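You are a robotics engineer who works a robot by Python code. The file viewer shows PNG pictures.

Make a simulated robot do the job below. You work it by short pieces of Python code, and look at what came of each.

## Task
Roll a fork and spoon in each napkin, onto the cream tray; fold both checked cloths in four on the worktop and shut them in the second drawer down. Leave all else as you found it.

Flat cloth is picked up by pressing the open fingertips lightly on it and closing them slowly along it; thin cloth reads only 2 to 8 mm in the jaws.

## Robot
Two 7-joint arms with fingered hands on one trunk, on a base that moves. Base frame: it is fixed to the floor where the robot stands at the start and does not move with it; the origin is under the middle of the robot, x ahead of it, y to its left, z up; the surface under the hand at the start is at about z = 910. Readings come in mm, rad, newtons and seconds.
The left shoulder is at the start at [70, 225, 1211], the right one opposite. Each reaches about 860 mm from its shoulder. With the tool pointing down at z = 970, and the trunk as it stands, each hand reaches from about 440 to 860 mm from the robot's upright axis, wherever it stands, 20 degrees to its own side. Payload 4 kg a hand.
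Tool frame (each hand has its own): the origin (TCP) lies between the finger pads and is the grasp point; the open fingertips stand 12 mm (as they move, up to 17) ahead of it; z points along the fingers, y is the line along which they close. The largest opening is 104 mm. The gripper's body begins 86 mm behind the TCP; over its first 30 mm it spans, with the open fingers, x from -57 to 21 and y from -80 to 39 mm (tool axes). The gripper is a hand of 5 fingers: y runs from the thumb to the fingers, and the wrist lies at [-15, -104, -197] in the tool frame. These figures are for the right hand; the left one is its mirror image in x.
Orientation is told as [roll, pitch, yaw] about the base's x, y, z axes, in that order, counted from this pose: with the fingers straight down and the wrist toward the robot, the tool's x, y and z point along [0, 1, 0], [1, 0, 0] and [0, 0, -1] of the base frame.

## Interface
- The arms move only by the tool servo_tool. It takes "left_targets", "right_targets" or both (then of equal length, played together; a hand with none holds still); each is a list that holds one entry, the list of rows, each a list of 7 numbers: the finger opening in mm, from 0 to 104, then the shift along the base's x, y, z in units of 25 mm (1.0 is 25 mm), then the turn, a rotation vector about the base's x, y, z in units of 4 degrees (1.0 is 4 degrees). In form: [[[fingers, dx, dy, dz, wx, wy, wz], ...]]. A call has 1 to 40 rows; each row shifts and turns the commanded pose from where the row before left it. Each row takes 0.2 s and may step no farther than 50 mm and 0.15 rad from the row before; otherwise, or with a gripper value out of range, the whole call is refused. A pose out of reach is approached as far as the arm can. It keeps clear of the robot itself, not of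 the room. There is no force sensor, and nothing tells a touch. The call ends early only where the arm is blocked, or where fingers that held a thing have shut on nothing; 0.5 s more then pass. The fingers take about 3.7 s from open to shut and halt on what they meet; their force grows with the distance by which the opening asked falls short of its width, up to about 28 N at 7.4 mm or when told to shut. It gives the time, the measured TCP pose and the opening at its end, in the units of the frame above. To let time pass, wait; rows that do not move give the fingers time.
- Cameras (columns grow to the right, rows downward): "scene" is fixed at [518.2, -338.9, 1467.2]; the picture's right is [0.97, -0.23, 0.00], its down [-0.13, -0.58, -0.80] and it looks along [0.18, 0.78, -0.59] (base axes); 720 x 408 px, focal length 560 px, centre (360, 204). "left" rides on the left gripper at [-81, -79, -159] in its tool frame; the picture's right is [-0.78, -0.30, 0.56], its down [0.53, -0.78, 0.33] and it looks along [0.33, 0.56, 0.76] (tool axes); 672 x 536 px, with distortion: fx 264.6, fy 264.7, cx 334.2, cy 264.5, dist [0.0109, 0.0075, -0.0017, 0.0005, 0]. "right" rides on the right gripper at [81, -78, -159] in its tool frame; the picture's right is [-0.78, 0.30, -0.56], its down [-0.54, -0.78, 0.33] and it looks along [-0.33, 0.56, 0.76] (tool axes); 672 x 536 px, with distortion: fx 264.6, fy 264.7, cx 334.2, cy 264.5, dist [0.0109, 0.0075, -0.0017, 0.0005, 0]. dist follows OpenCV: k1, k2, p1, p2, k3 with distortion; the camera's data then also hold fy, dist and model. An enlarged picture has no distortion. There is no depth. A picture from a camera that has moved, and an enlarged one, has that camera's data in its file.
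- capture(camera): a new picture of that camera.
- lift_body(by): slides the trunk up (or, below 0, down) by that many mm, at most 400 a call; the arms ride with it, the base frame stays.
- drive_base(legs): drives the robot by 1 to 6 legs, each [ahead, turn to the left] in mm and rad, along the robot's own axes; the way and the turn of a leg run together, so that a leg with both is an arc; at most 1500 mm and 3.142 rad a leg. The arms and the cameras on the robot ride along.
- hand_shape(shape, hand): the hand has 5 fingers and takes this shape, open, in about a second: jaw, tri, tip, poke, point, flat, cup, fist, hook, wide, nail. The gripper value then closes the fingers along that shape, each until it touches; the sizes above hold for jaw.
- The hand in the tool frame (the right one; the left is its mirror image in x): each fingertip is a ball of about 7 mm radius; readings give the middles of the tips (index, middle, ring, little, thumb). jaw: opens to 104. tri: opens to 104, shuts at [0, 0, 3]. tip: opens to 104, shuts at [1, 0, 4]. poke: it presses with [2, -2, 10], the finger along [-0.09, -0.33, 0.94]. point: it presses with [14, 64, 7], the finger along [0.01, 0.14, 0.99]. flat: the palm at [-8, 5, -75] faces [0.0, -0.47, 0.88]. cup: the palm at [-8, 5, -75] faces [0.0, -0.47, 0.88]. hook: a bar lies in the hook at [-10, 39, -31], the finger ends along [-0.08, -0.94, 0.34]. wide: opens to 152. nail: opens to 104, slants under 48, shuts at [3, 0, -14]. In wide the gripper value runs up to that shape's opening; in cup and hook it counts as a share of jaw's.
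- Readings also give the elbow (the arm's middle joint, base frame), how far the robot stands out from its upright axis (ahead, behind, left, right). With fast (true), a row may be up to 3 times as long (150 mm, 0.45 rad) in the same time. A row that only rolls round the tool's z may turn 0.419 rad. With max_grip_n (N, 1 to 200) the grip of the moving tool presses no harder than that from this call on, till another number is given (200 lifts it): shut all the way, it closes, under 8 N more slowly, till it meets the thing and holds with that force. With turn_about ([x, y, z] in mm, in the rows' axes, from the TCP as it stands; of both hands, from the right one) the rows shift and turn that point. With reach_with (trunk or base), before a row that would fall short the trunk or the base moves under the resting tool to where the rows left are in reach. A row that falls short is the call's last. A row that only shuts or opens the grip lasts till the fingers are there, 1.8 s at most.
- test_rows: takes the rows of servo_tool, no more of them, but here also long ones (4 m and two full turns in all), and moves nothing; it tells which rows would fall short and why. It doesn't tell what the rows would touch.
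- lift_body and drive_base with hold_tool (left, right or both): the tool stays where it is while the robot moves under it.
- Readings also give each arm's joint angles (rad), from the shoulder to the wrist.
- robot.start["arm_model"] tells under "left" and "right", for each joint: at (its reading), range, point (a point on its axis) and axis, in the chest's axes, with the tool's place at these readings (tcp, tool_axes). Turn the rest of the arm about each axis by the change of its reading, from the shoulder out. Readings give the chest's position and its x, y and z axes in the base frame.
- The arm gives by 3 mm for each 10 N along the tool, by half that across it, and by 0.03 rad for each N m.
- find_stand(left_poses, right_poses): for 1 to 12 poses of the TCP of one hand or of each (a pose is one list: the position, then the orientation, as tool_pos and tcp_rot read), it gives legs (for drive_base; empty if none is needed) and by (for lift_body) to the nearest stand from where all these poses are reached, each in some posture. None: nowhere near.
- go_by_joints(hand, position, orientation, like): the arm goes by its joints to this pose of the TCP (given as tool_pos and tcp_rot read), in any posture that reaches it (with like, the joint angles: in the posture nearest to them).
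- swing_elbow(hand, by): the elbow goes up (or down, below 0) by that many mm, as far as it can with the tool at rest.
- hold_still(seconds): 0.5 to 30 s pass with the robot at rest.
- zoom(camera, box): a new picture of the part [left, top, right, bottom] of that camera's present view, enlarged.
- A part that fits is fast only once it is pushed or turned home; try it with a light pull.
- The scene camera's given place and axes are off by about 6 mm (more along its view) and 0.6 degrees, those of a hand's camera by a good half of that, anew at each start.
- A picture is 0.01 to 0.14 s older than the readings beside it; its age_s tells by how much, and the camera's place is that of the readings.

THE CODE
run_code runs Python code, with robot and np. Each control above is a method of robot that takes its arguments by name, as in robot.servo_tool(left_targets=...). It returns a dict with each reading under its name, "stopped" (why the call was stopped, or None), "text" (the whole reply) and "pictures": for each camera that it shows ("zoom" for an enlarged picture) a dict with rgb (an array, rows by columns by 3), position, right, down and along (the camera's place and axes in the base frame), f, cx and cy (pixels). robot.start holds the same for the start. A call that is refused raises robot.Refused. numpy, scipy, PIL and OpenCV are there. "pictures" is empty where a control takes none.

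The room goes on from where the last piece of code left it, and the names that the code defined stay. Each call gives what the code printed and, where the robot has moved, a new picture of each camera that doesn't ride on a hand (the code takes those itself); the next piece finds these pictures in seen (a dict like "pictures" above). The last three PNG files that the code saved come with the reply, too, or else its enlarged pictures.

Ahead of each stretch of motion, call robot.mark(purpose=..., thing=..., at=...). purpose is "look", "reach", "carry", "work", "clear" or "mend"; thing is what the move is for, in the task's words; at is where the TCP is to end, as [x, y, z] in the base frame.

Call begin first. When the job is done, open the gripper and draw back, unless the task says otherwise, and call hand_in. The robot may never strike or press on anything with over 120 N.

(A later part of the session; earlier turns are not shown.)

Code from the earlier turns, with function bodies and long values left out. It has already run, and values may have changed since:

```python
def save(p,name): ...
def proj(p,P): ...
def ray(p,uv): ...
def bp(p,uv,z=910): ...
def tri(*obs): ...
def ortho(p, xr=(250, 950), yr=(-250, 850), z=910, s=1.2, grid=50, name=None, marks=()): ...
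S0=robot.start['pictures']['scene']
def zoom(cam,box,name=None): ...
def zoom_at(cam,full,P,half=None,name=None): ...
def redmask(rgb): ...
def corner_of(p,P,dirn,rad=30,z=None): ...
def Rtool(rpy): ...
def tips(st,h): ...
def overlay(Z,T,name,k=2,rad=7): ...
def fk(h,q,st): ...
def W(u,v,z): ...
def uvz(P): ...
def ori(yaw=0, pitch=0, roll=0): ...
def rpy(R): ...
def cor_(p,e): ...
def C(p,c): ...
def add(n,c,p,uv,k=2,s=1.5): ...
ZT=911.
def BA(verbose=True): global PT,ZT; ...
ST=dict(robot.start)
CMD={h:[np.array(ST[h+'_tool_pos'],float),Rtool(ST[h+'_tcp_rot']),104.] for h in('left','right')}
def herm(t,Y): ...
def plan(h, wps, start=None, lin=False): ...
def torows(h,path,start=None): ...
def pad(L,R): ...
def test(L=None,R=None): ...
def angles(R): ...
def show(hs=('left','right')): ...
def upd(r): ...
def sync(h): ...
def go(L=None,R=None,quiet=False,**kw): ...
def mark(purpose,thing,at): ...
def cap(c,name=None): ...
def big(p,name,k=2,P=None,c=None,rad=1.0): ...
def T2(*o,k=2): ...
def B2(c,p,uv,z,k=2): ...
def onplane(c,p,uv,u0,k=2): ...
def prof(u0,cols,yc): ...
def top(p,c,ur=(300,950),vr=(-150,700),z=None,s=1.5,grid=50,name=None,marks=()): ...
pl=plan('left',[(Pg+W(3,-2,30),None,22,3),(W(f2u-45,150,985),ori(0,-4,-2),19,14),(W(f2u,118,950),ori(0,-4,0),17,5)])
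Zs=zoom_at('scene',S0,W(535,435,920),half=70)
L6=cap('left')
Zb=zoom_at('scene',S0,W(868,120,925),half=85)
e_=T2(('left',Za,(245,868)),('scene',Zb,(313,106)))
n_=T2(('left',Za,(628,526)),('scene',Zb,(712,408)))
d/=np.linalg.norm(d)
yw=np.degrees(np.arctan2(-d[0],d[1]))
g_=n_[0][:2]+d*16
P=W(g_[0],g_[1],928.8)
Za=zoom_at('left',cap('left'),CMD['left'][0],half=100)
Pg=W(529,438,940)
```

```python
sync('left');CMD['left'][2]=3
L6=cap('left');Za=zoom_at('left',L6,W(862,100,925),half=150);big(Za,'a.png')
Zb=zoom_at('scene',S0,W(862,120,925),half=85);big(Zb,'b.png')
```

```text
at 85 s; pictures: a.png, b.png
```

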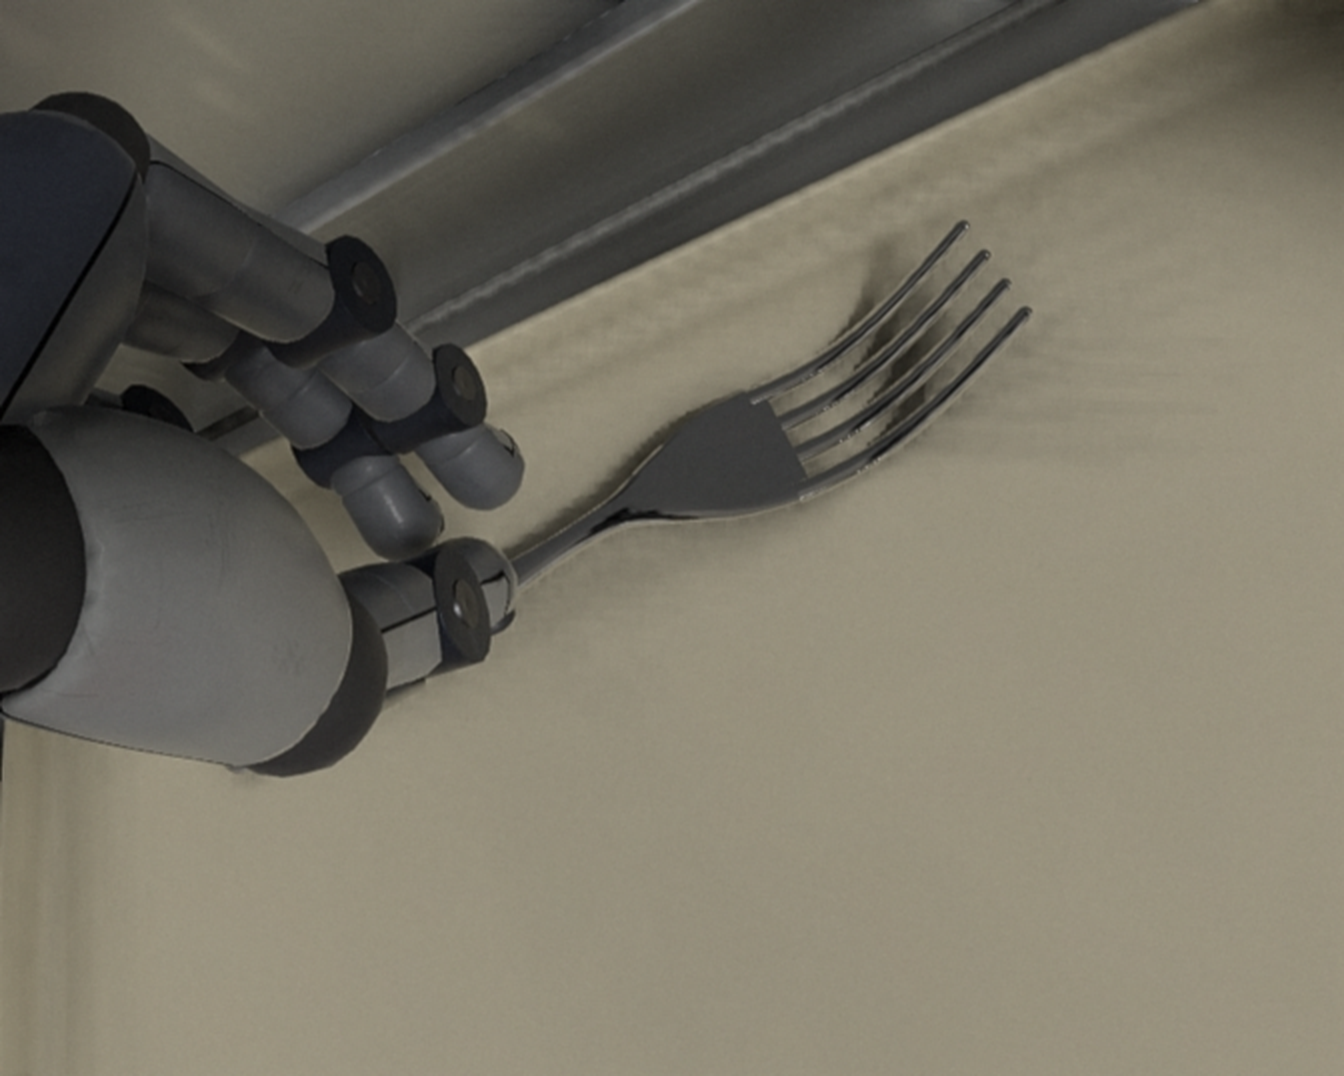

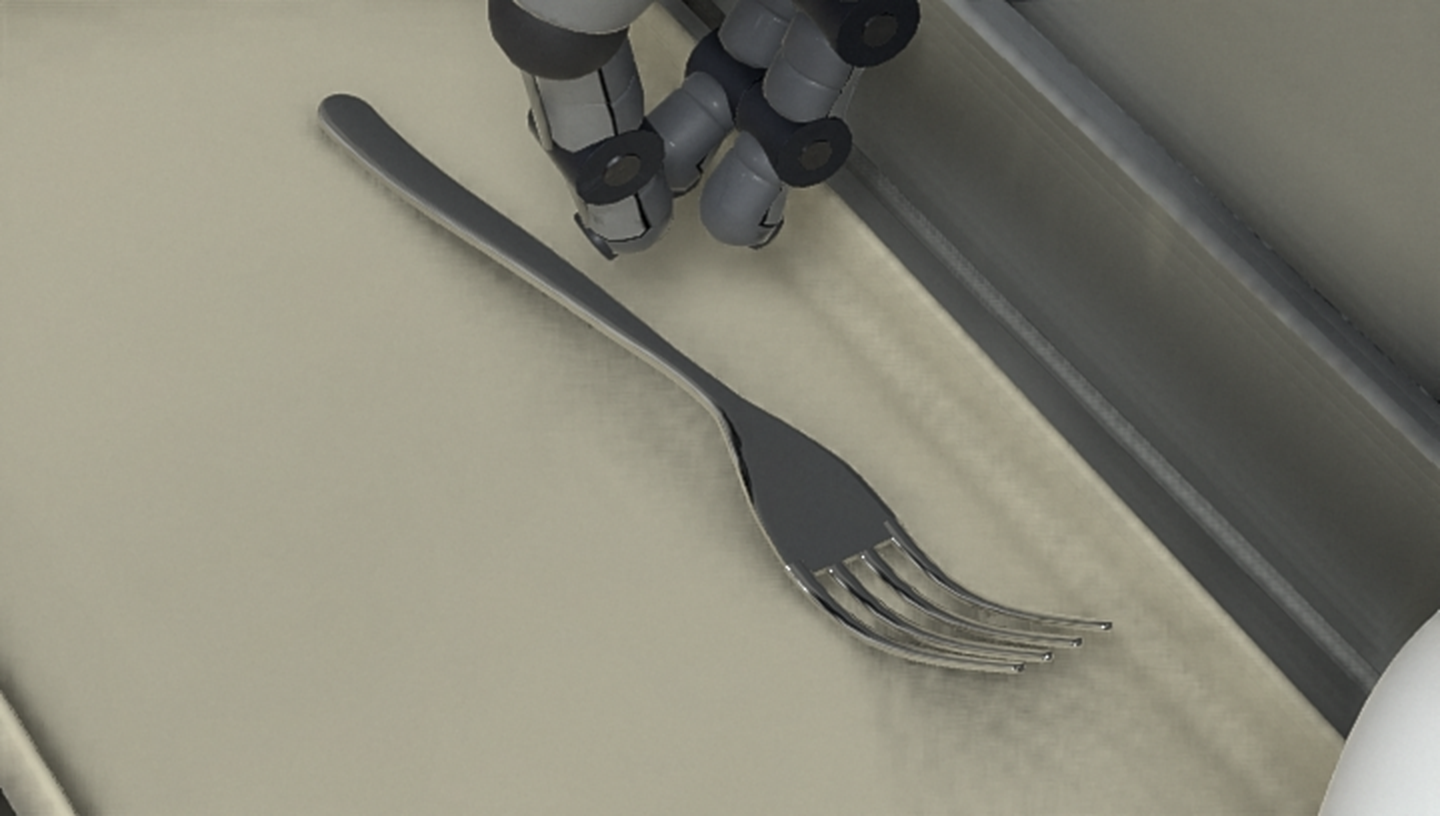

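```python
tn=T2(('left',Za,(1027,311)),('scene',Zb,(1019,667)));tf=T2(('left',Za,(964,224)),('scene',Zb,(1108,625)))
e_=B2('scene',Zb,(333,99),921.5);tm=(tn[0]+tf[0])/2;print(tn,tf,e_)
d=(e_-tm)[:2];d/=np.linalg.norm(d);yw=np.degrees(np.arctan2(-d[0],d[1]))
g_=tm[:2]+d*95;P=W(g_[0],g_[1],928.2);print(uvz(P),yw)
mark('mend','second fork on the tray',P)
go(L=plan('left',[(P+[0,0,18],ori(yw,-3,0),16,4),(P,None,16,3)]))
go(L=plan('left',[(None,None,0,1)]),max_grip_n=6);print(ST['left_fingertips'])
Za=zoom_at('left',cap('left'),CMD['left'][0],half=120);big(Za,'a.png')
Zb=zoom_at('scene',S0,W(862,120,925),half=85);big(Zb,'b.png')
```

```text
(array([870.2,  26.2, 936.7]), array([0.1, 0.1])) (array([889.1,  29.2, 936.9]), array([0., 0.])) [847.4 215.8 921.5]
[863.6 121.3 928.2] 9.71280180388208
left uvz [863.9 121.4 928.4] ypr [ 9.6 -3.  -0.1] gap 16.3 | err [0.3 0.  0.2] [-0.1 -0.  -0.1] | elbow uvz [ 458.2  220.3 1077. ] q [1.02, 0.57, -0.48, 0.86, 0.34, -1.16, 0.6]
clock 86.9 base [-1.8, -0.5, -0.319] chest z 1210.0
left uvz [863.9 121.3 928.6] ypr [ 9.6 -3.1 -0.1] gap 1.6 | err [ 0.3 -0.1  0.4] [-0.1 -0.1 -0.1] | elbow uvz [ 458.2  220.3 1077. ] q [1.02, 0.57, -0.48, 0.86, 0.34, -1.16, 0.6]
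clock 88.4 base [-1.8, -0.5, -0.319] chest z 1210.0
[[-9.2, 7.1, 3.9], [9.5, 6.7, 2.6], [25.0, -6.7, -59.5], [35.3, -8.2, -66.1], [-0.2, -11.6, 2.7]]
at 88 s; pictures: scene, a.png, b.png
```

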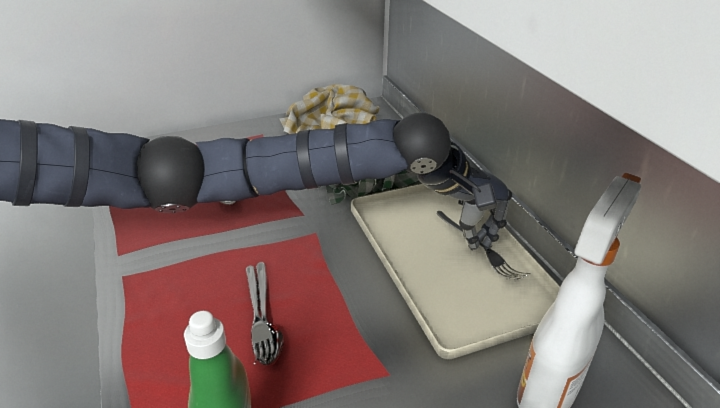

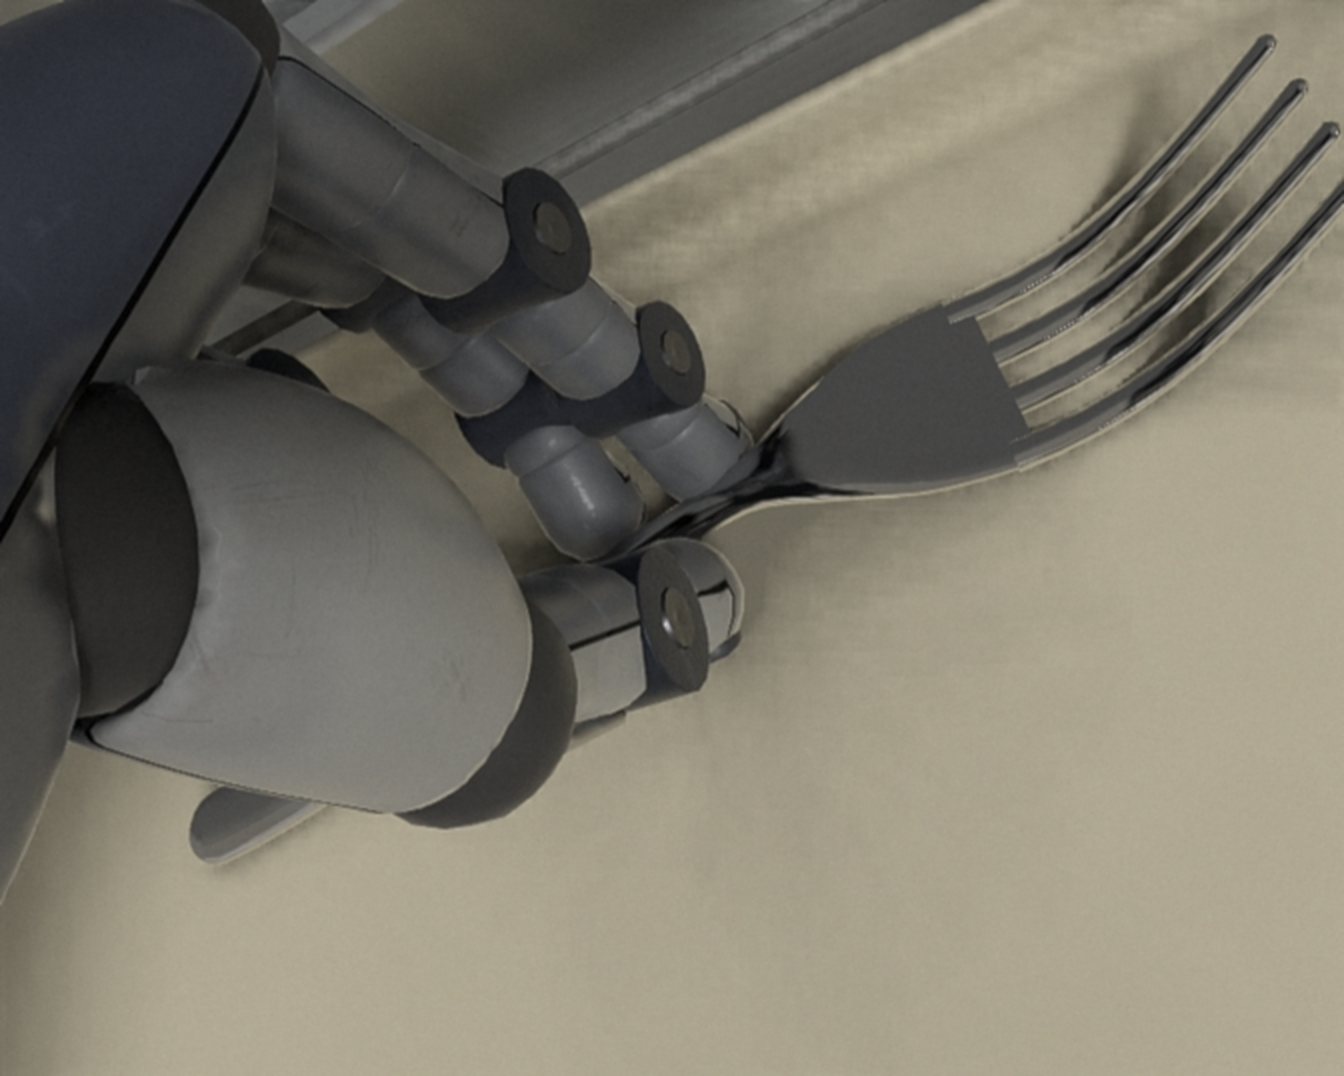

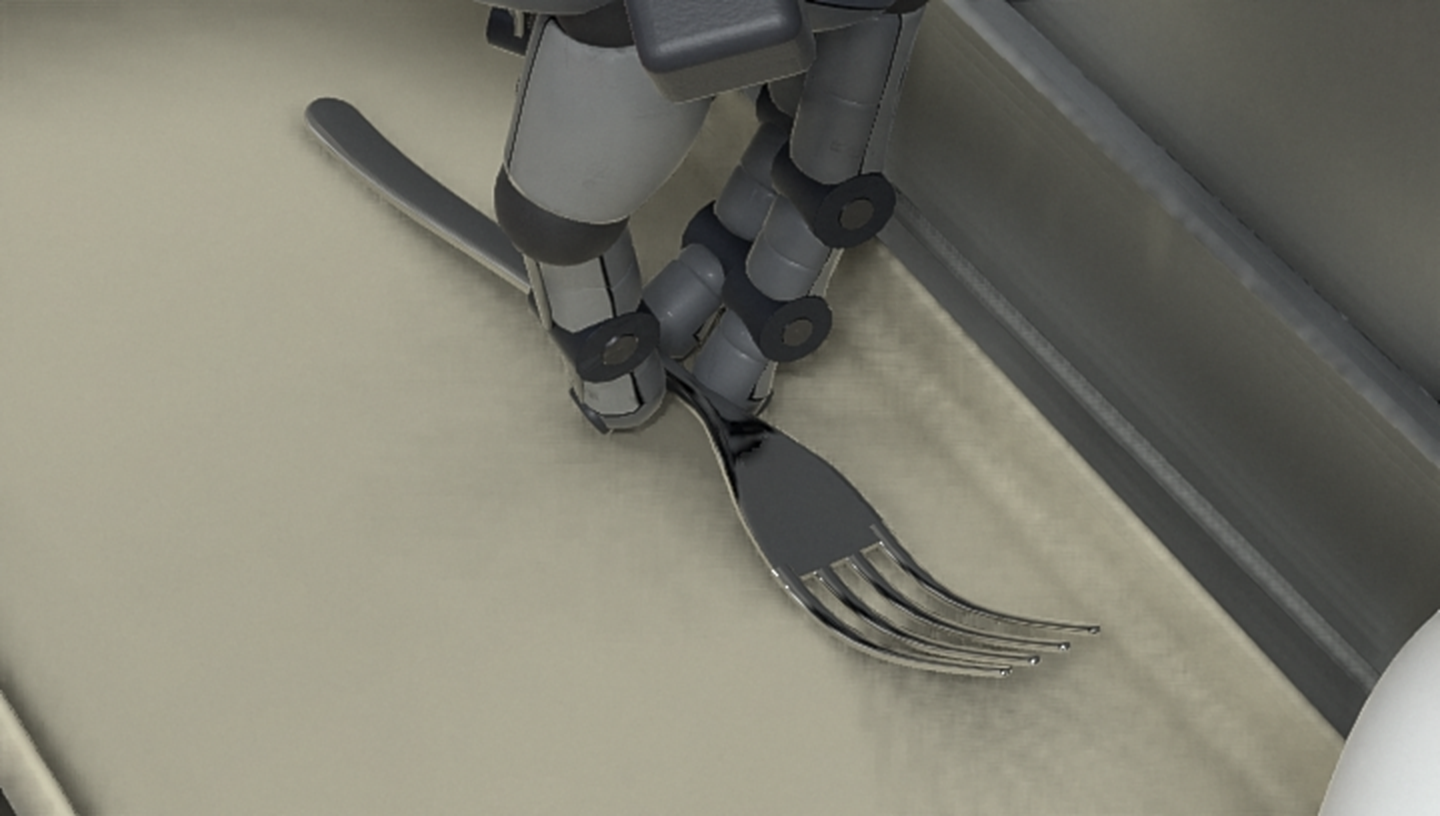

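```python
mark('carry','second fork to the left napkin',Pg)
go(L=plan('left',[(P+[0,0,5],None,0,2),(P+W(-3,0,38),None,0,5)]));print(ST['left_fingertips'])
Za=zoom_at('left',cap('left'),CMD['left'][0],half=160);big(Za,'a.png')
```

```text
left uvz [860.4 121.3 966.6] ypr [ 9.6 -3.1 -0.1] gap 0.5 | err [-0.2 -0.   0.4] [-0.1 -0.1 -0.1] | elbow uvz [ 462.   225.9 1087. ] q [1.05, 0.59, -0.47, 0.93, 0.35, -1.26, 0.58]
clock 90.2 base [-1.8, -0.5, -0.319] chest z 1210.0
[[-8.9, 6.4, 4.2], [8.3, 8.9, 3.7], [25.2, -4.7, -65.7], [37.1, -5.9, -71.5], [-0.2, -11.6, 2.7]]
at 90 s; pictures: scene, a.png
```

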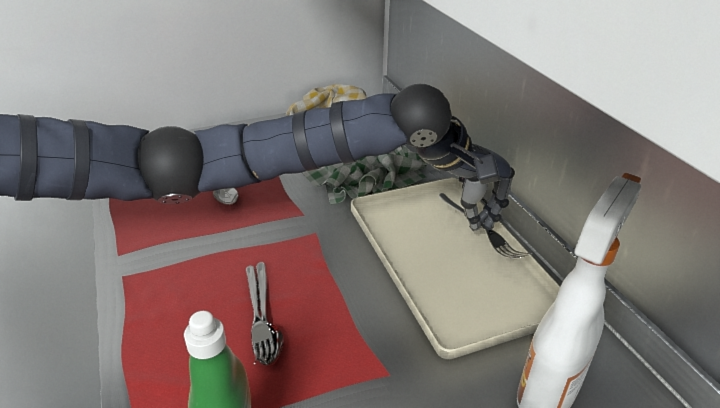

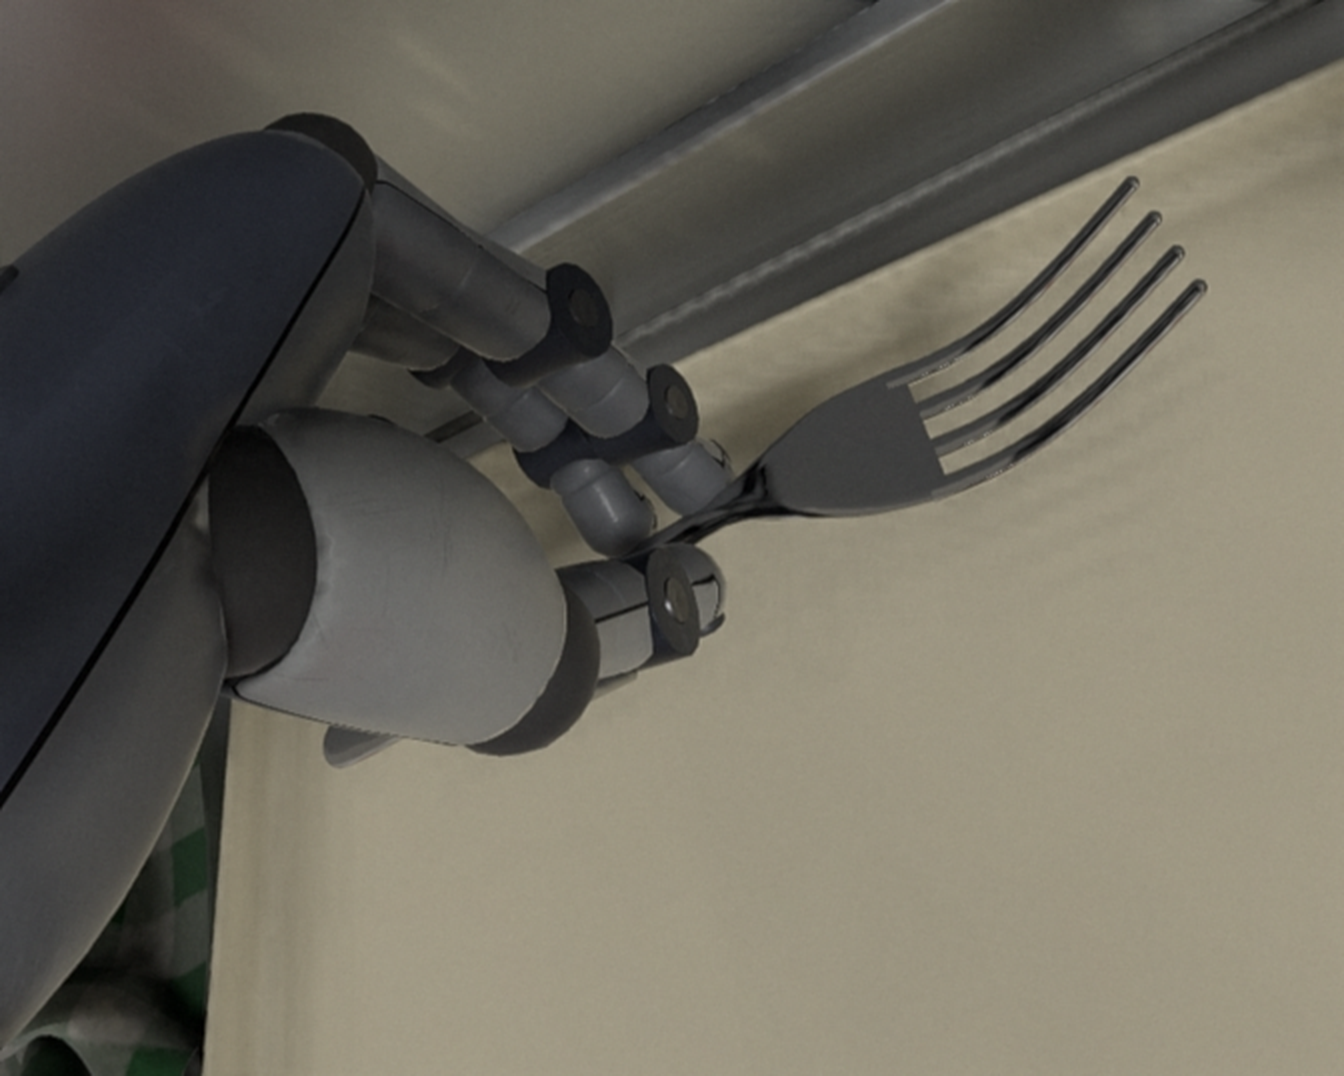

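```python
Pg=W(531,436,940)
pl=plan('left',[(W(760,190,985),ori(5,-3,0),0,6),(Pg+W(0,0,20),ori(0,-3,0),0,13)])
go(L=pl)
Za=zoom_at('left',cap('left'),CMD['left'][0]+W(0,-10,-20),half=170);big(Za,'a.png')
Zb=zoom_at('scene',S0,W(530,435,935),half=65);big(Zb,'b.png')
```

```text
left uvz [531.  436.3 960.1] ypr [ 0.2 -3.  -0.3] gap 0.5 | err [-0.   0.3  0.1] [-0.3 -0.   0.2] | elbow uvz [ 139.  438. 1012.] q [-0.62, 0.72, 1.15, 1.99, 1.01, -1.38, 0.01]
clock 94.4 base [-1.8, -0.5, -0.319] chest z 1209.8
at 94 s; pictures: scene, a.png, b.png
```

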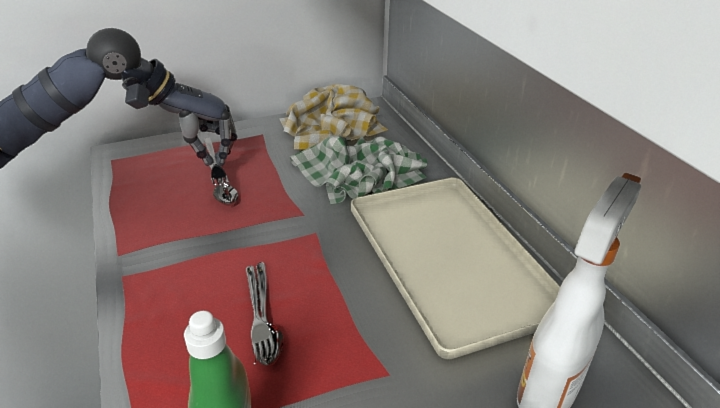

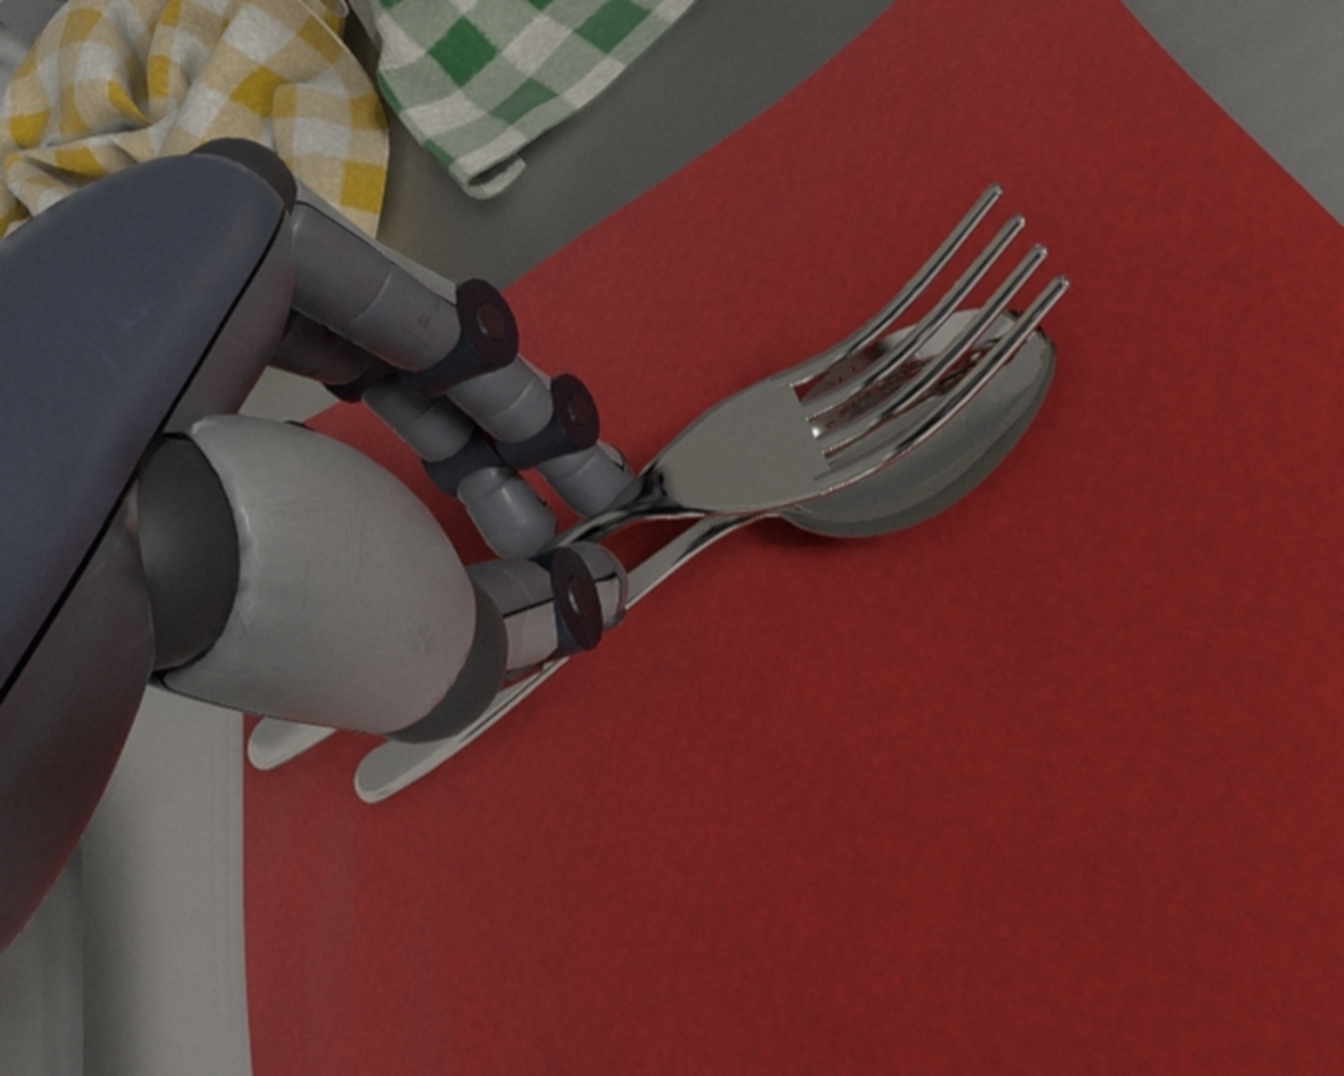

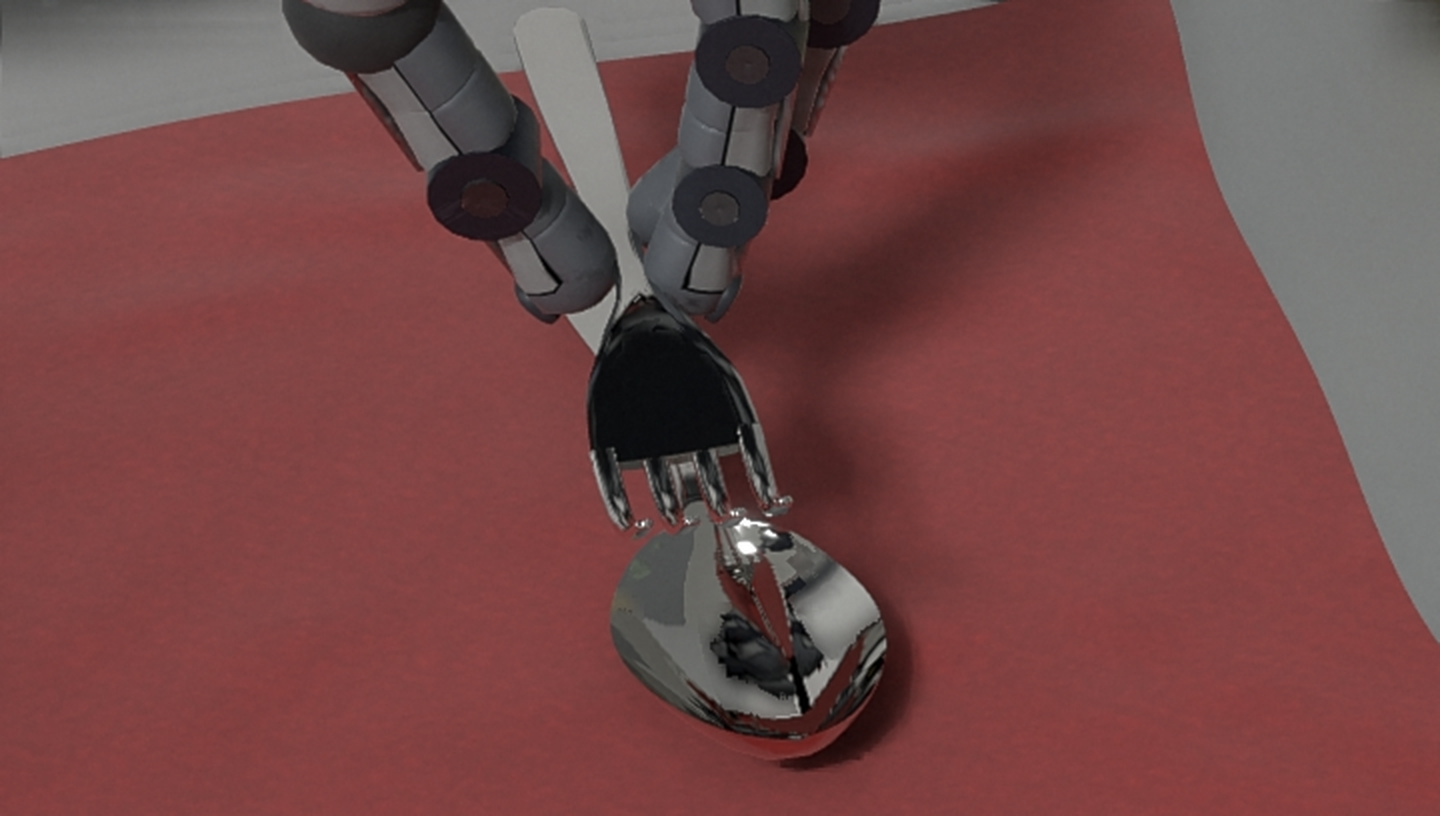

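```python
print('spoon end',B2('left',Za,(362,790),ZT+3.5),'tip',T2(('left',Za,(1035,328)),('scene',Zb,(788,735))),'junction',B2('left',Za,(775,500),ZT+17),B2('scene',Zb,(705,515),ZT+17))
print('fork end',T2(('left',Za,(253,757)),('scene',Zb,(548,10))),'tines',T2(('left',Za,(1063,282)),('scene',Zb,(643,524))),T2(('left',Za,(995,189)),('scene',Zb,(787,498))))
```

```text
spoon end [522.5 530.4 916.5] tip (array([535.1, 347.5, 925.6]), array([1., 1.])) junction [529.6 404.4 930. ] [532.2 401.  930. ]
fork end (array([531.3, 537.2, 943.8]), array([0.8, 0.8])) tines (array([518.7, 342.3, 969.6]), array([0., 0.])) (array([538.6, 342.3, 969.1]), array([0.3, 0.3]))
at 94 s; pictures: none, as the robot has not moved
```

```python
Pg=W(536,438,939.5)
go(L=plan('left',[(Pg,None,0,4)]),quiet=True)
mark('clear','second fork on the left napkin',Pg+W(0,0,25))
go(L=plan('left',[(None,None,22,1)]),quiet=True)
mark('reach','far edge of the left napkin',W(606,436,924))
go(L=plan('left',[(Pg+W(4,0,22),None,24,3),(W(600,436,958),ori(0,-2,0),30,4),(W(606,436,940),None,30,3)]));print(ST['left_fingertips'])
L7=cap('left');top(L7,'left',ur=(400,700),vr=(250,620),s=3,grid=25,name='a.png')
Zb=zoom_at('scene',S0,W(560,435,925),half=90);big(Zb,'b.png')
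```

```text
left uvz [606.3 436.1 940. ] ypr [ 0.1 -2.2 -0.1] gap 29.2 | err [ 0.3  0.1 -0. ] [-0.1 -0.2  0.1] | elbow uvz [ 200.   450.5 1034. ] q [-0.5, 0.9, 0.92, 1.75, 0.98, -1.25, 0.06]
clock 99.5 base [-1.8, -0.5, -0.319] chest z 1210.5
[[-8.2, 21.6, 3.9], [7.7, 21.9, 3.9], [25.4, -7.2, -56.1], [37.6, -9.6, -61.6], [0.0, -21.4, 2.3]]
at 100 s; pictures: scene, a.png, b.png
```

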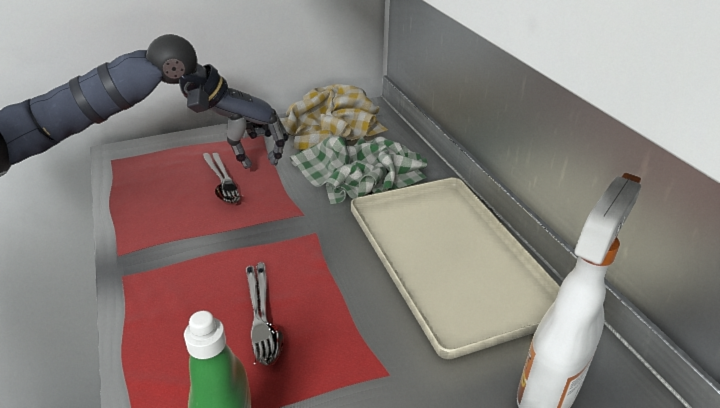

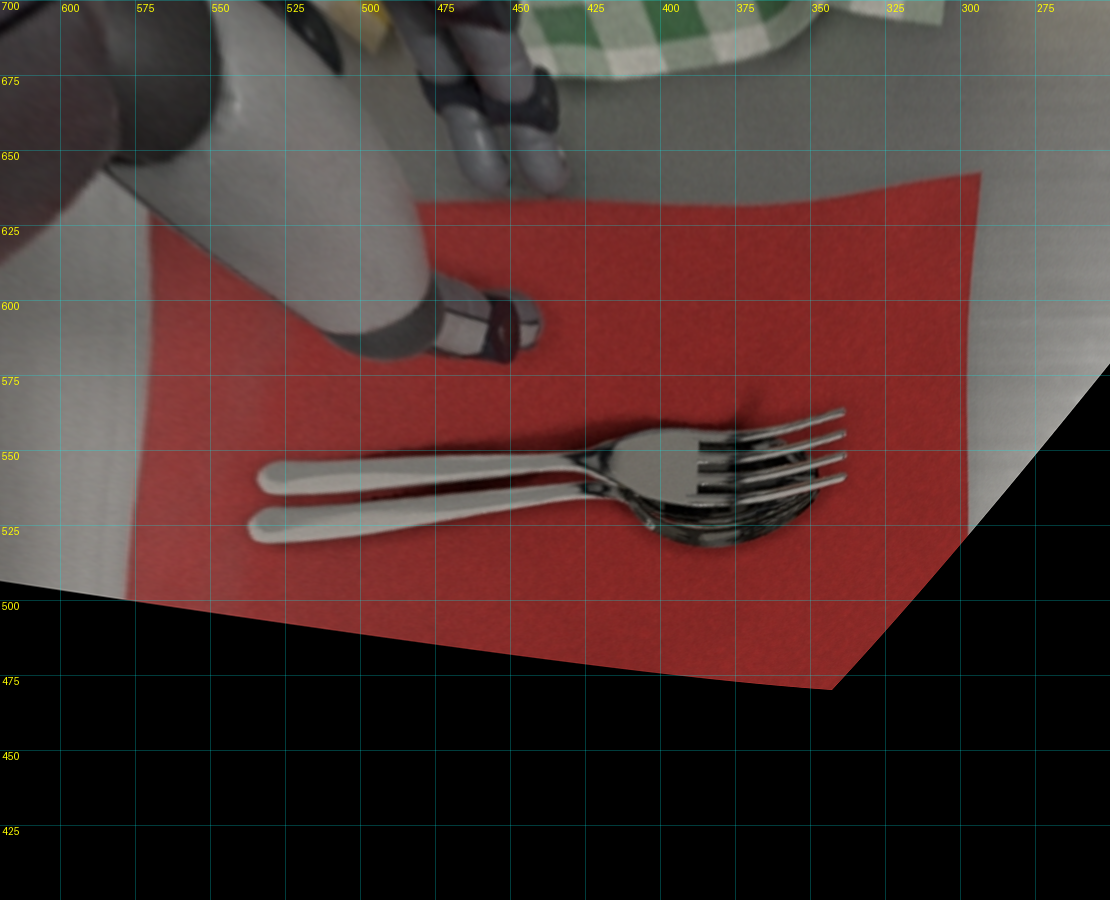

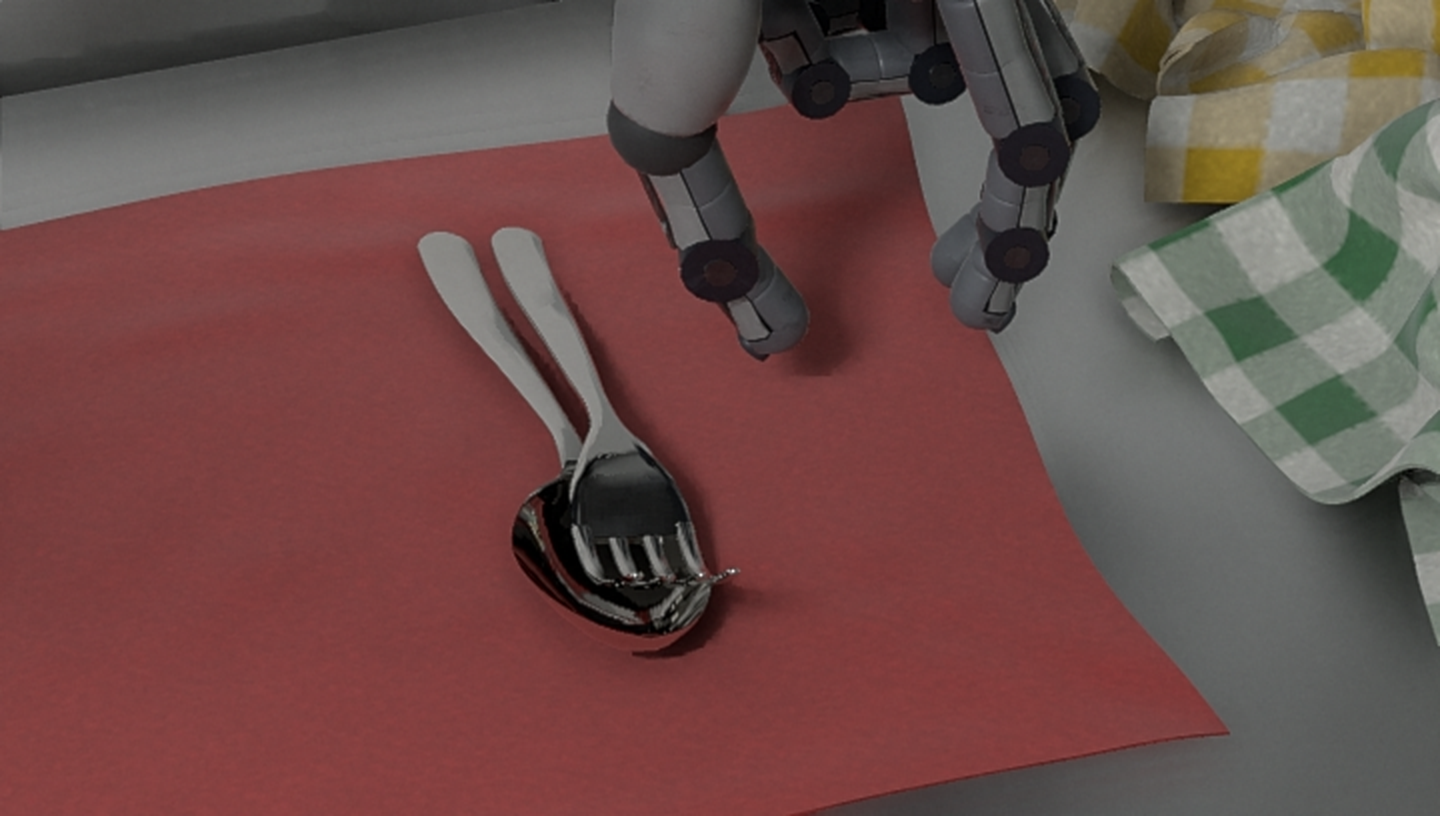

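```python
go(L=plan('left',[(W(603.5,430,922.5),None,30,4)]),max_grip_n=200);print(uvz(tips(ST,'left'))[[0,1,4]])
```

```text
left uvz [603.6 429.9 922.7] ypr [ 0.1 -2.2 -0.1] gap 29.2 | err [ 0.1 -0.1  0.2] [-0.1 -0.2  0.1] | elbow uvz [ 193.5  446.3 1027. ] q [-0.5, 0.87, 0.89, 1.76, 0.95, -1.22, 0.06]
clock 100.6 base [-1.8, -0.5, -0.319] chest z 1210.5
[[625.4 421.8 919.6]
 [625.7 437.7 919.6]
 [580.5 430.1 918.5]]
at 101 s; pictures: scene
```

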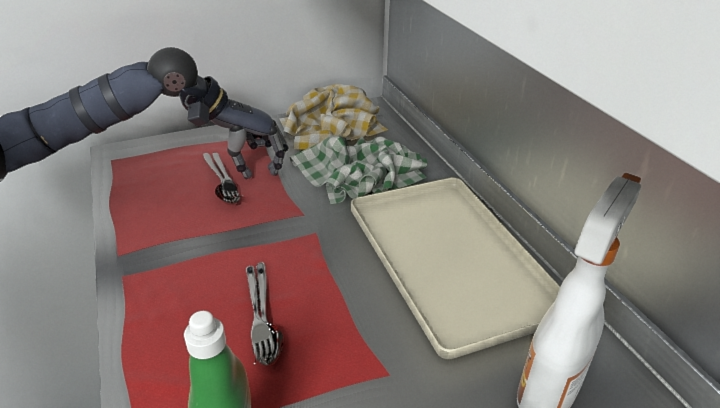

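```python
go(L=plan('left',[(W(603.5,430,920.2),ori(0,-1.2,0),30,2)]));print(uvz(tips(ST,'left'))[[0,1,4]])
Zb=zoom_at('scene',S0,W(590,430,925),half=70);big(Zb,'a.png')
```

```text
left uvz [603.3 429.8 922. ] ypr [ 0.1 -1.1 -0.2] gap 29.7 | err [-0.2 -0.2  1.8] [-0.2  0.1  0.1] | elbow uvz [ 197.7  447.8 1030. ] q [-0.49, 0.88, 0.88, 1.74, 0.96, -1.23, 0.07]
clock 101.3 base [-1.8, -0.5, -0.319] chest z 1210.6
[[625.  421.6 918.5]
 [625.3 437.5 918.5]
 [581.4 429.9 919.1]]
at 101 s; pictures: scene, a.png
```

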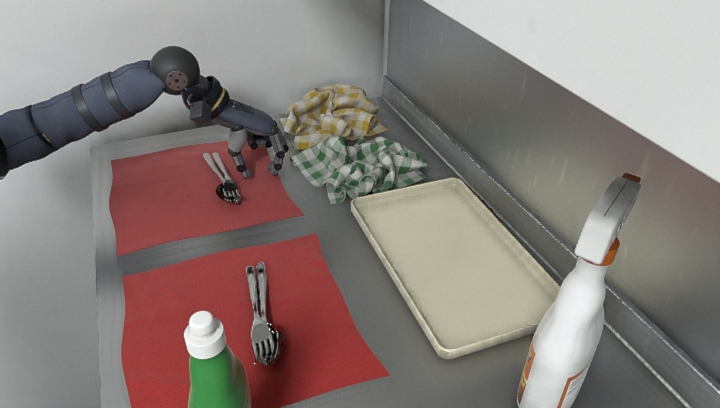

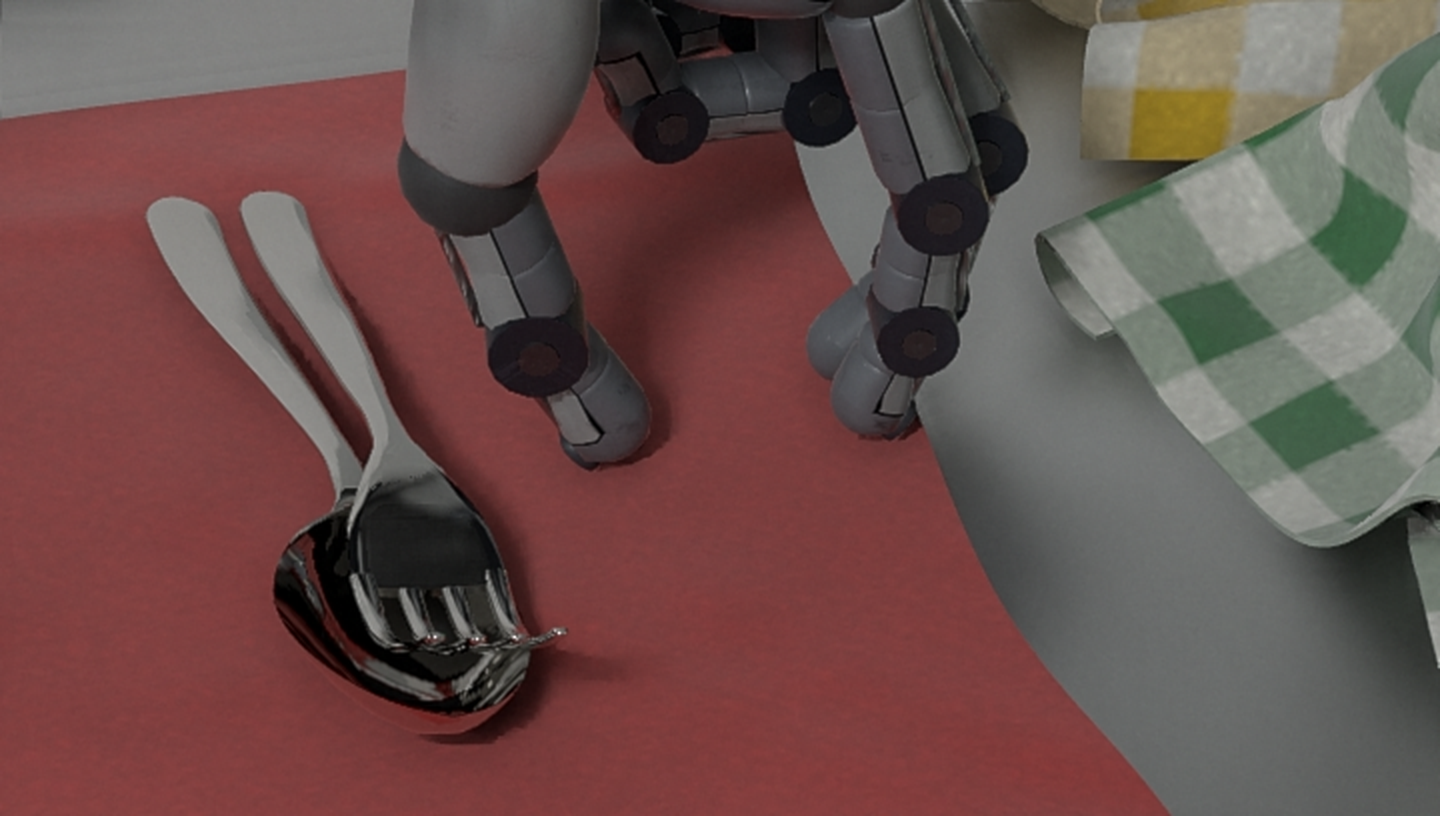

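```python
mark('work','pinch the far edge of the left napkin',W(588,430,921))
go(L=plan('left',[(W(588,430,920.7),None,0,8),(None,None,0,3)],lin=True));print(ST['left_fingertips'])
Zb=zoom_at('scene',S0,W(570,430,925),half=90);big(Zb,'a.png')
Za=zoom_at('left',cap('left'),CMD['left'][0],half=170);big(Za,'b.png')
```

```text
left uvz [587.9 430.6 921.3] ypr [ 0.1 -1.1 -0.2] gap 0.0 | err [-0.1  0.6  0.6] [-0.2  0.1  0.1] | elbow uvz [ 183.3  445.5 1024. ] q [-0.53, 0.84, 0.92, 1.79, 0.96, -1.25, 0.06]
clock 104.0 base [-1.8, -0.5, -0.319] chest z 1210.5
[[-9.8, 1.4, 3.0], [9.0, 0.7, 3.5], [25.1, -7.0, -57.8], [35.7, -7.0, -64.2], [-1.2, 1.8, 3.5]]
at 104 s; pictures: scene, a.png, b.png
```

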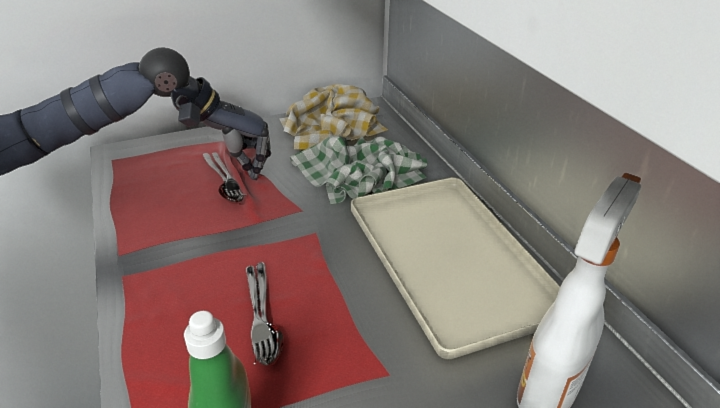

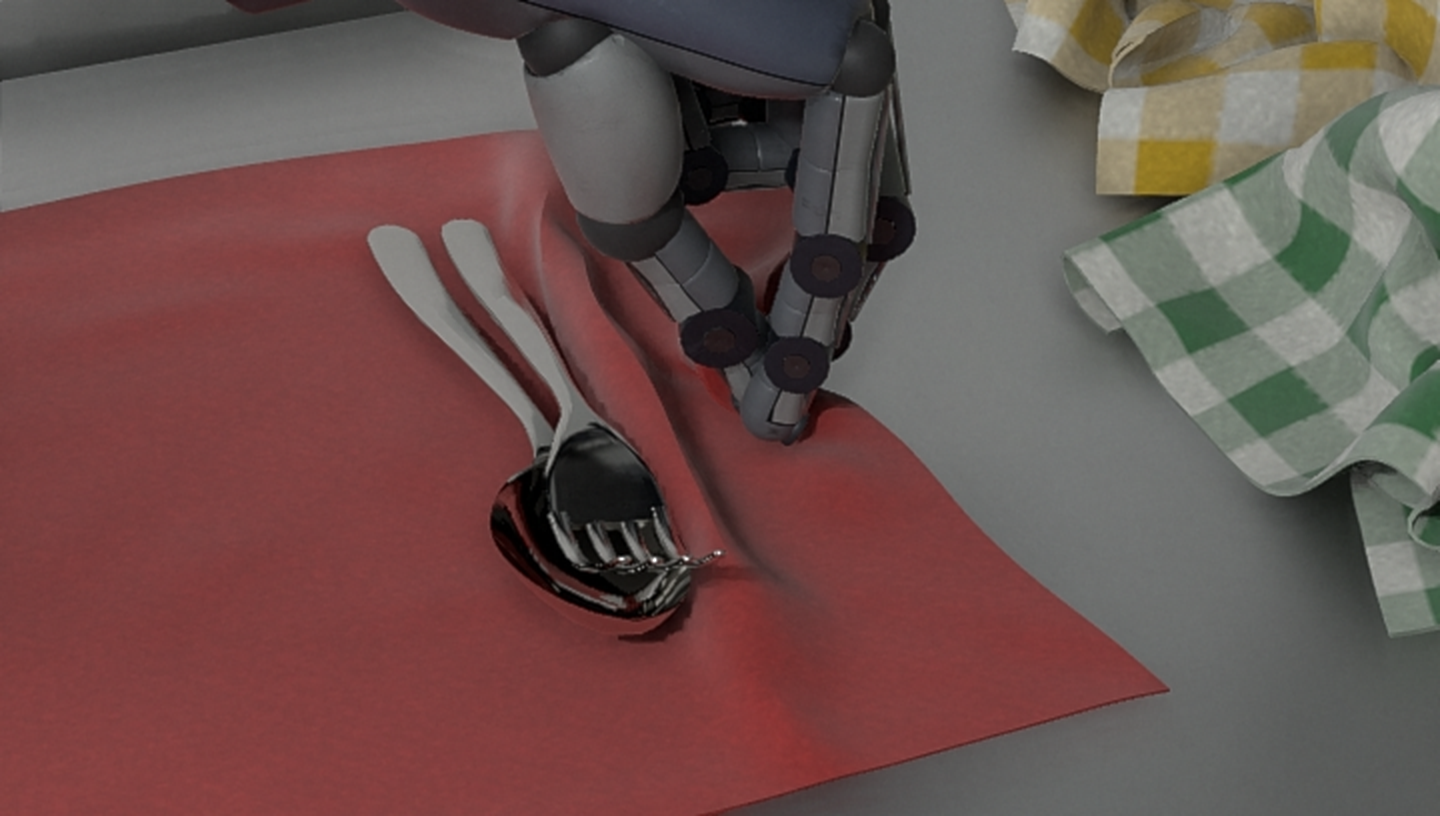

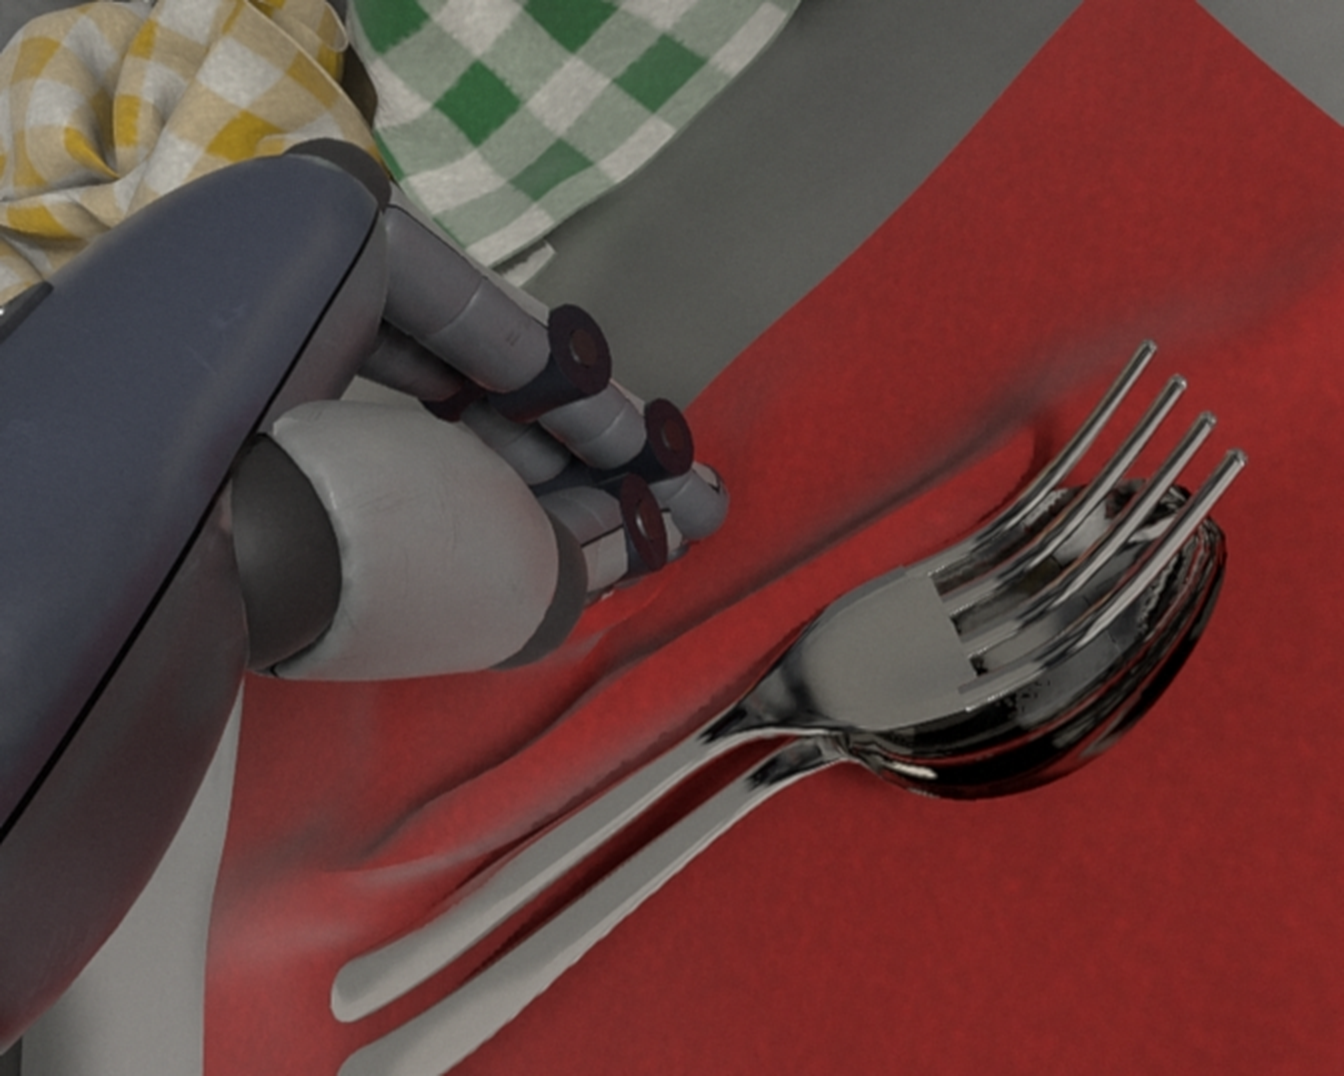

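```python
mark('mend','far edge of the left napkin',W(604,430,920))
go(L=plan('left',[(W(606,430,921.2),ori(0,1,0),32,8),(None,None,32,1)],lin=True));print(uvz(tips(ST,'left'))[[0,1,4]])
Zb=zoom_at('scene',S0,W(570,430,925),half=90);big(Zb,'a.png')
L7=cap('left');top(L7,'left',ur=(450,700),vr=(250,620),s=3,z=911,grid=25,name='b.png')
```

```text
left uvz [605.5 430.6 922.7] ypr [0.1 1.  0. ] gap 32.2 | err [-0.5  0.6  1.5] [ 0.  -0.   0.1] | elbow uvz [ 206.1  450.7 1036. ] q [-0.48, 0.91, 0.86, 1.72, 0.97, -1.26, 0.08]
clock 106.5 base [-1.8, -0.5, -0.319] chest z 1210.5
[[630.3 421.3 918.3]
 [628.5 440.1 918.3]
 [581.6 430.2 919.2]]
at 107 s; pictures: scene, a.png, b.png
```

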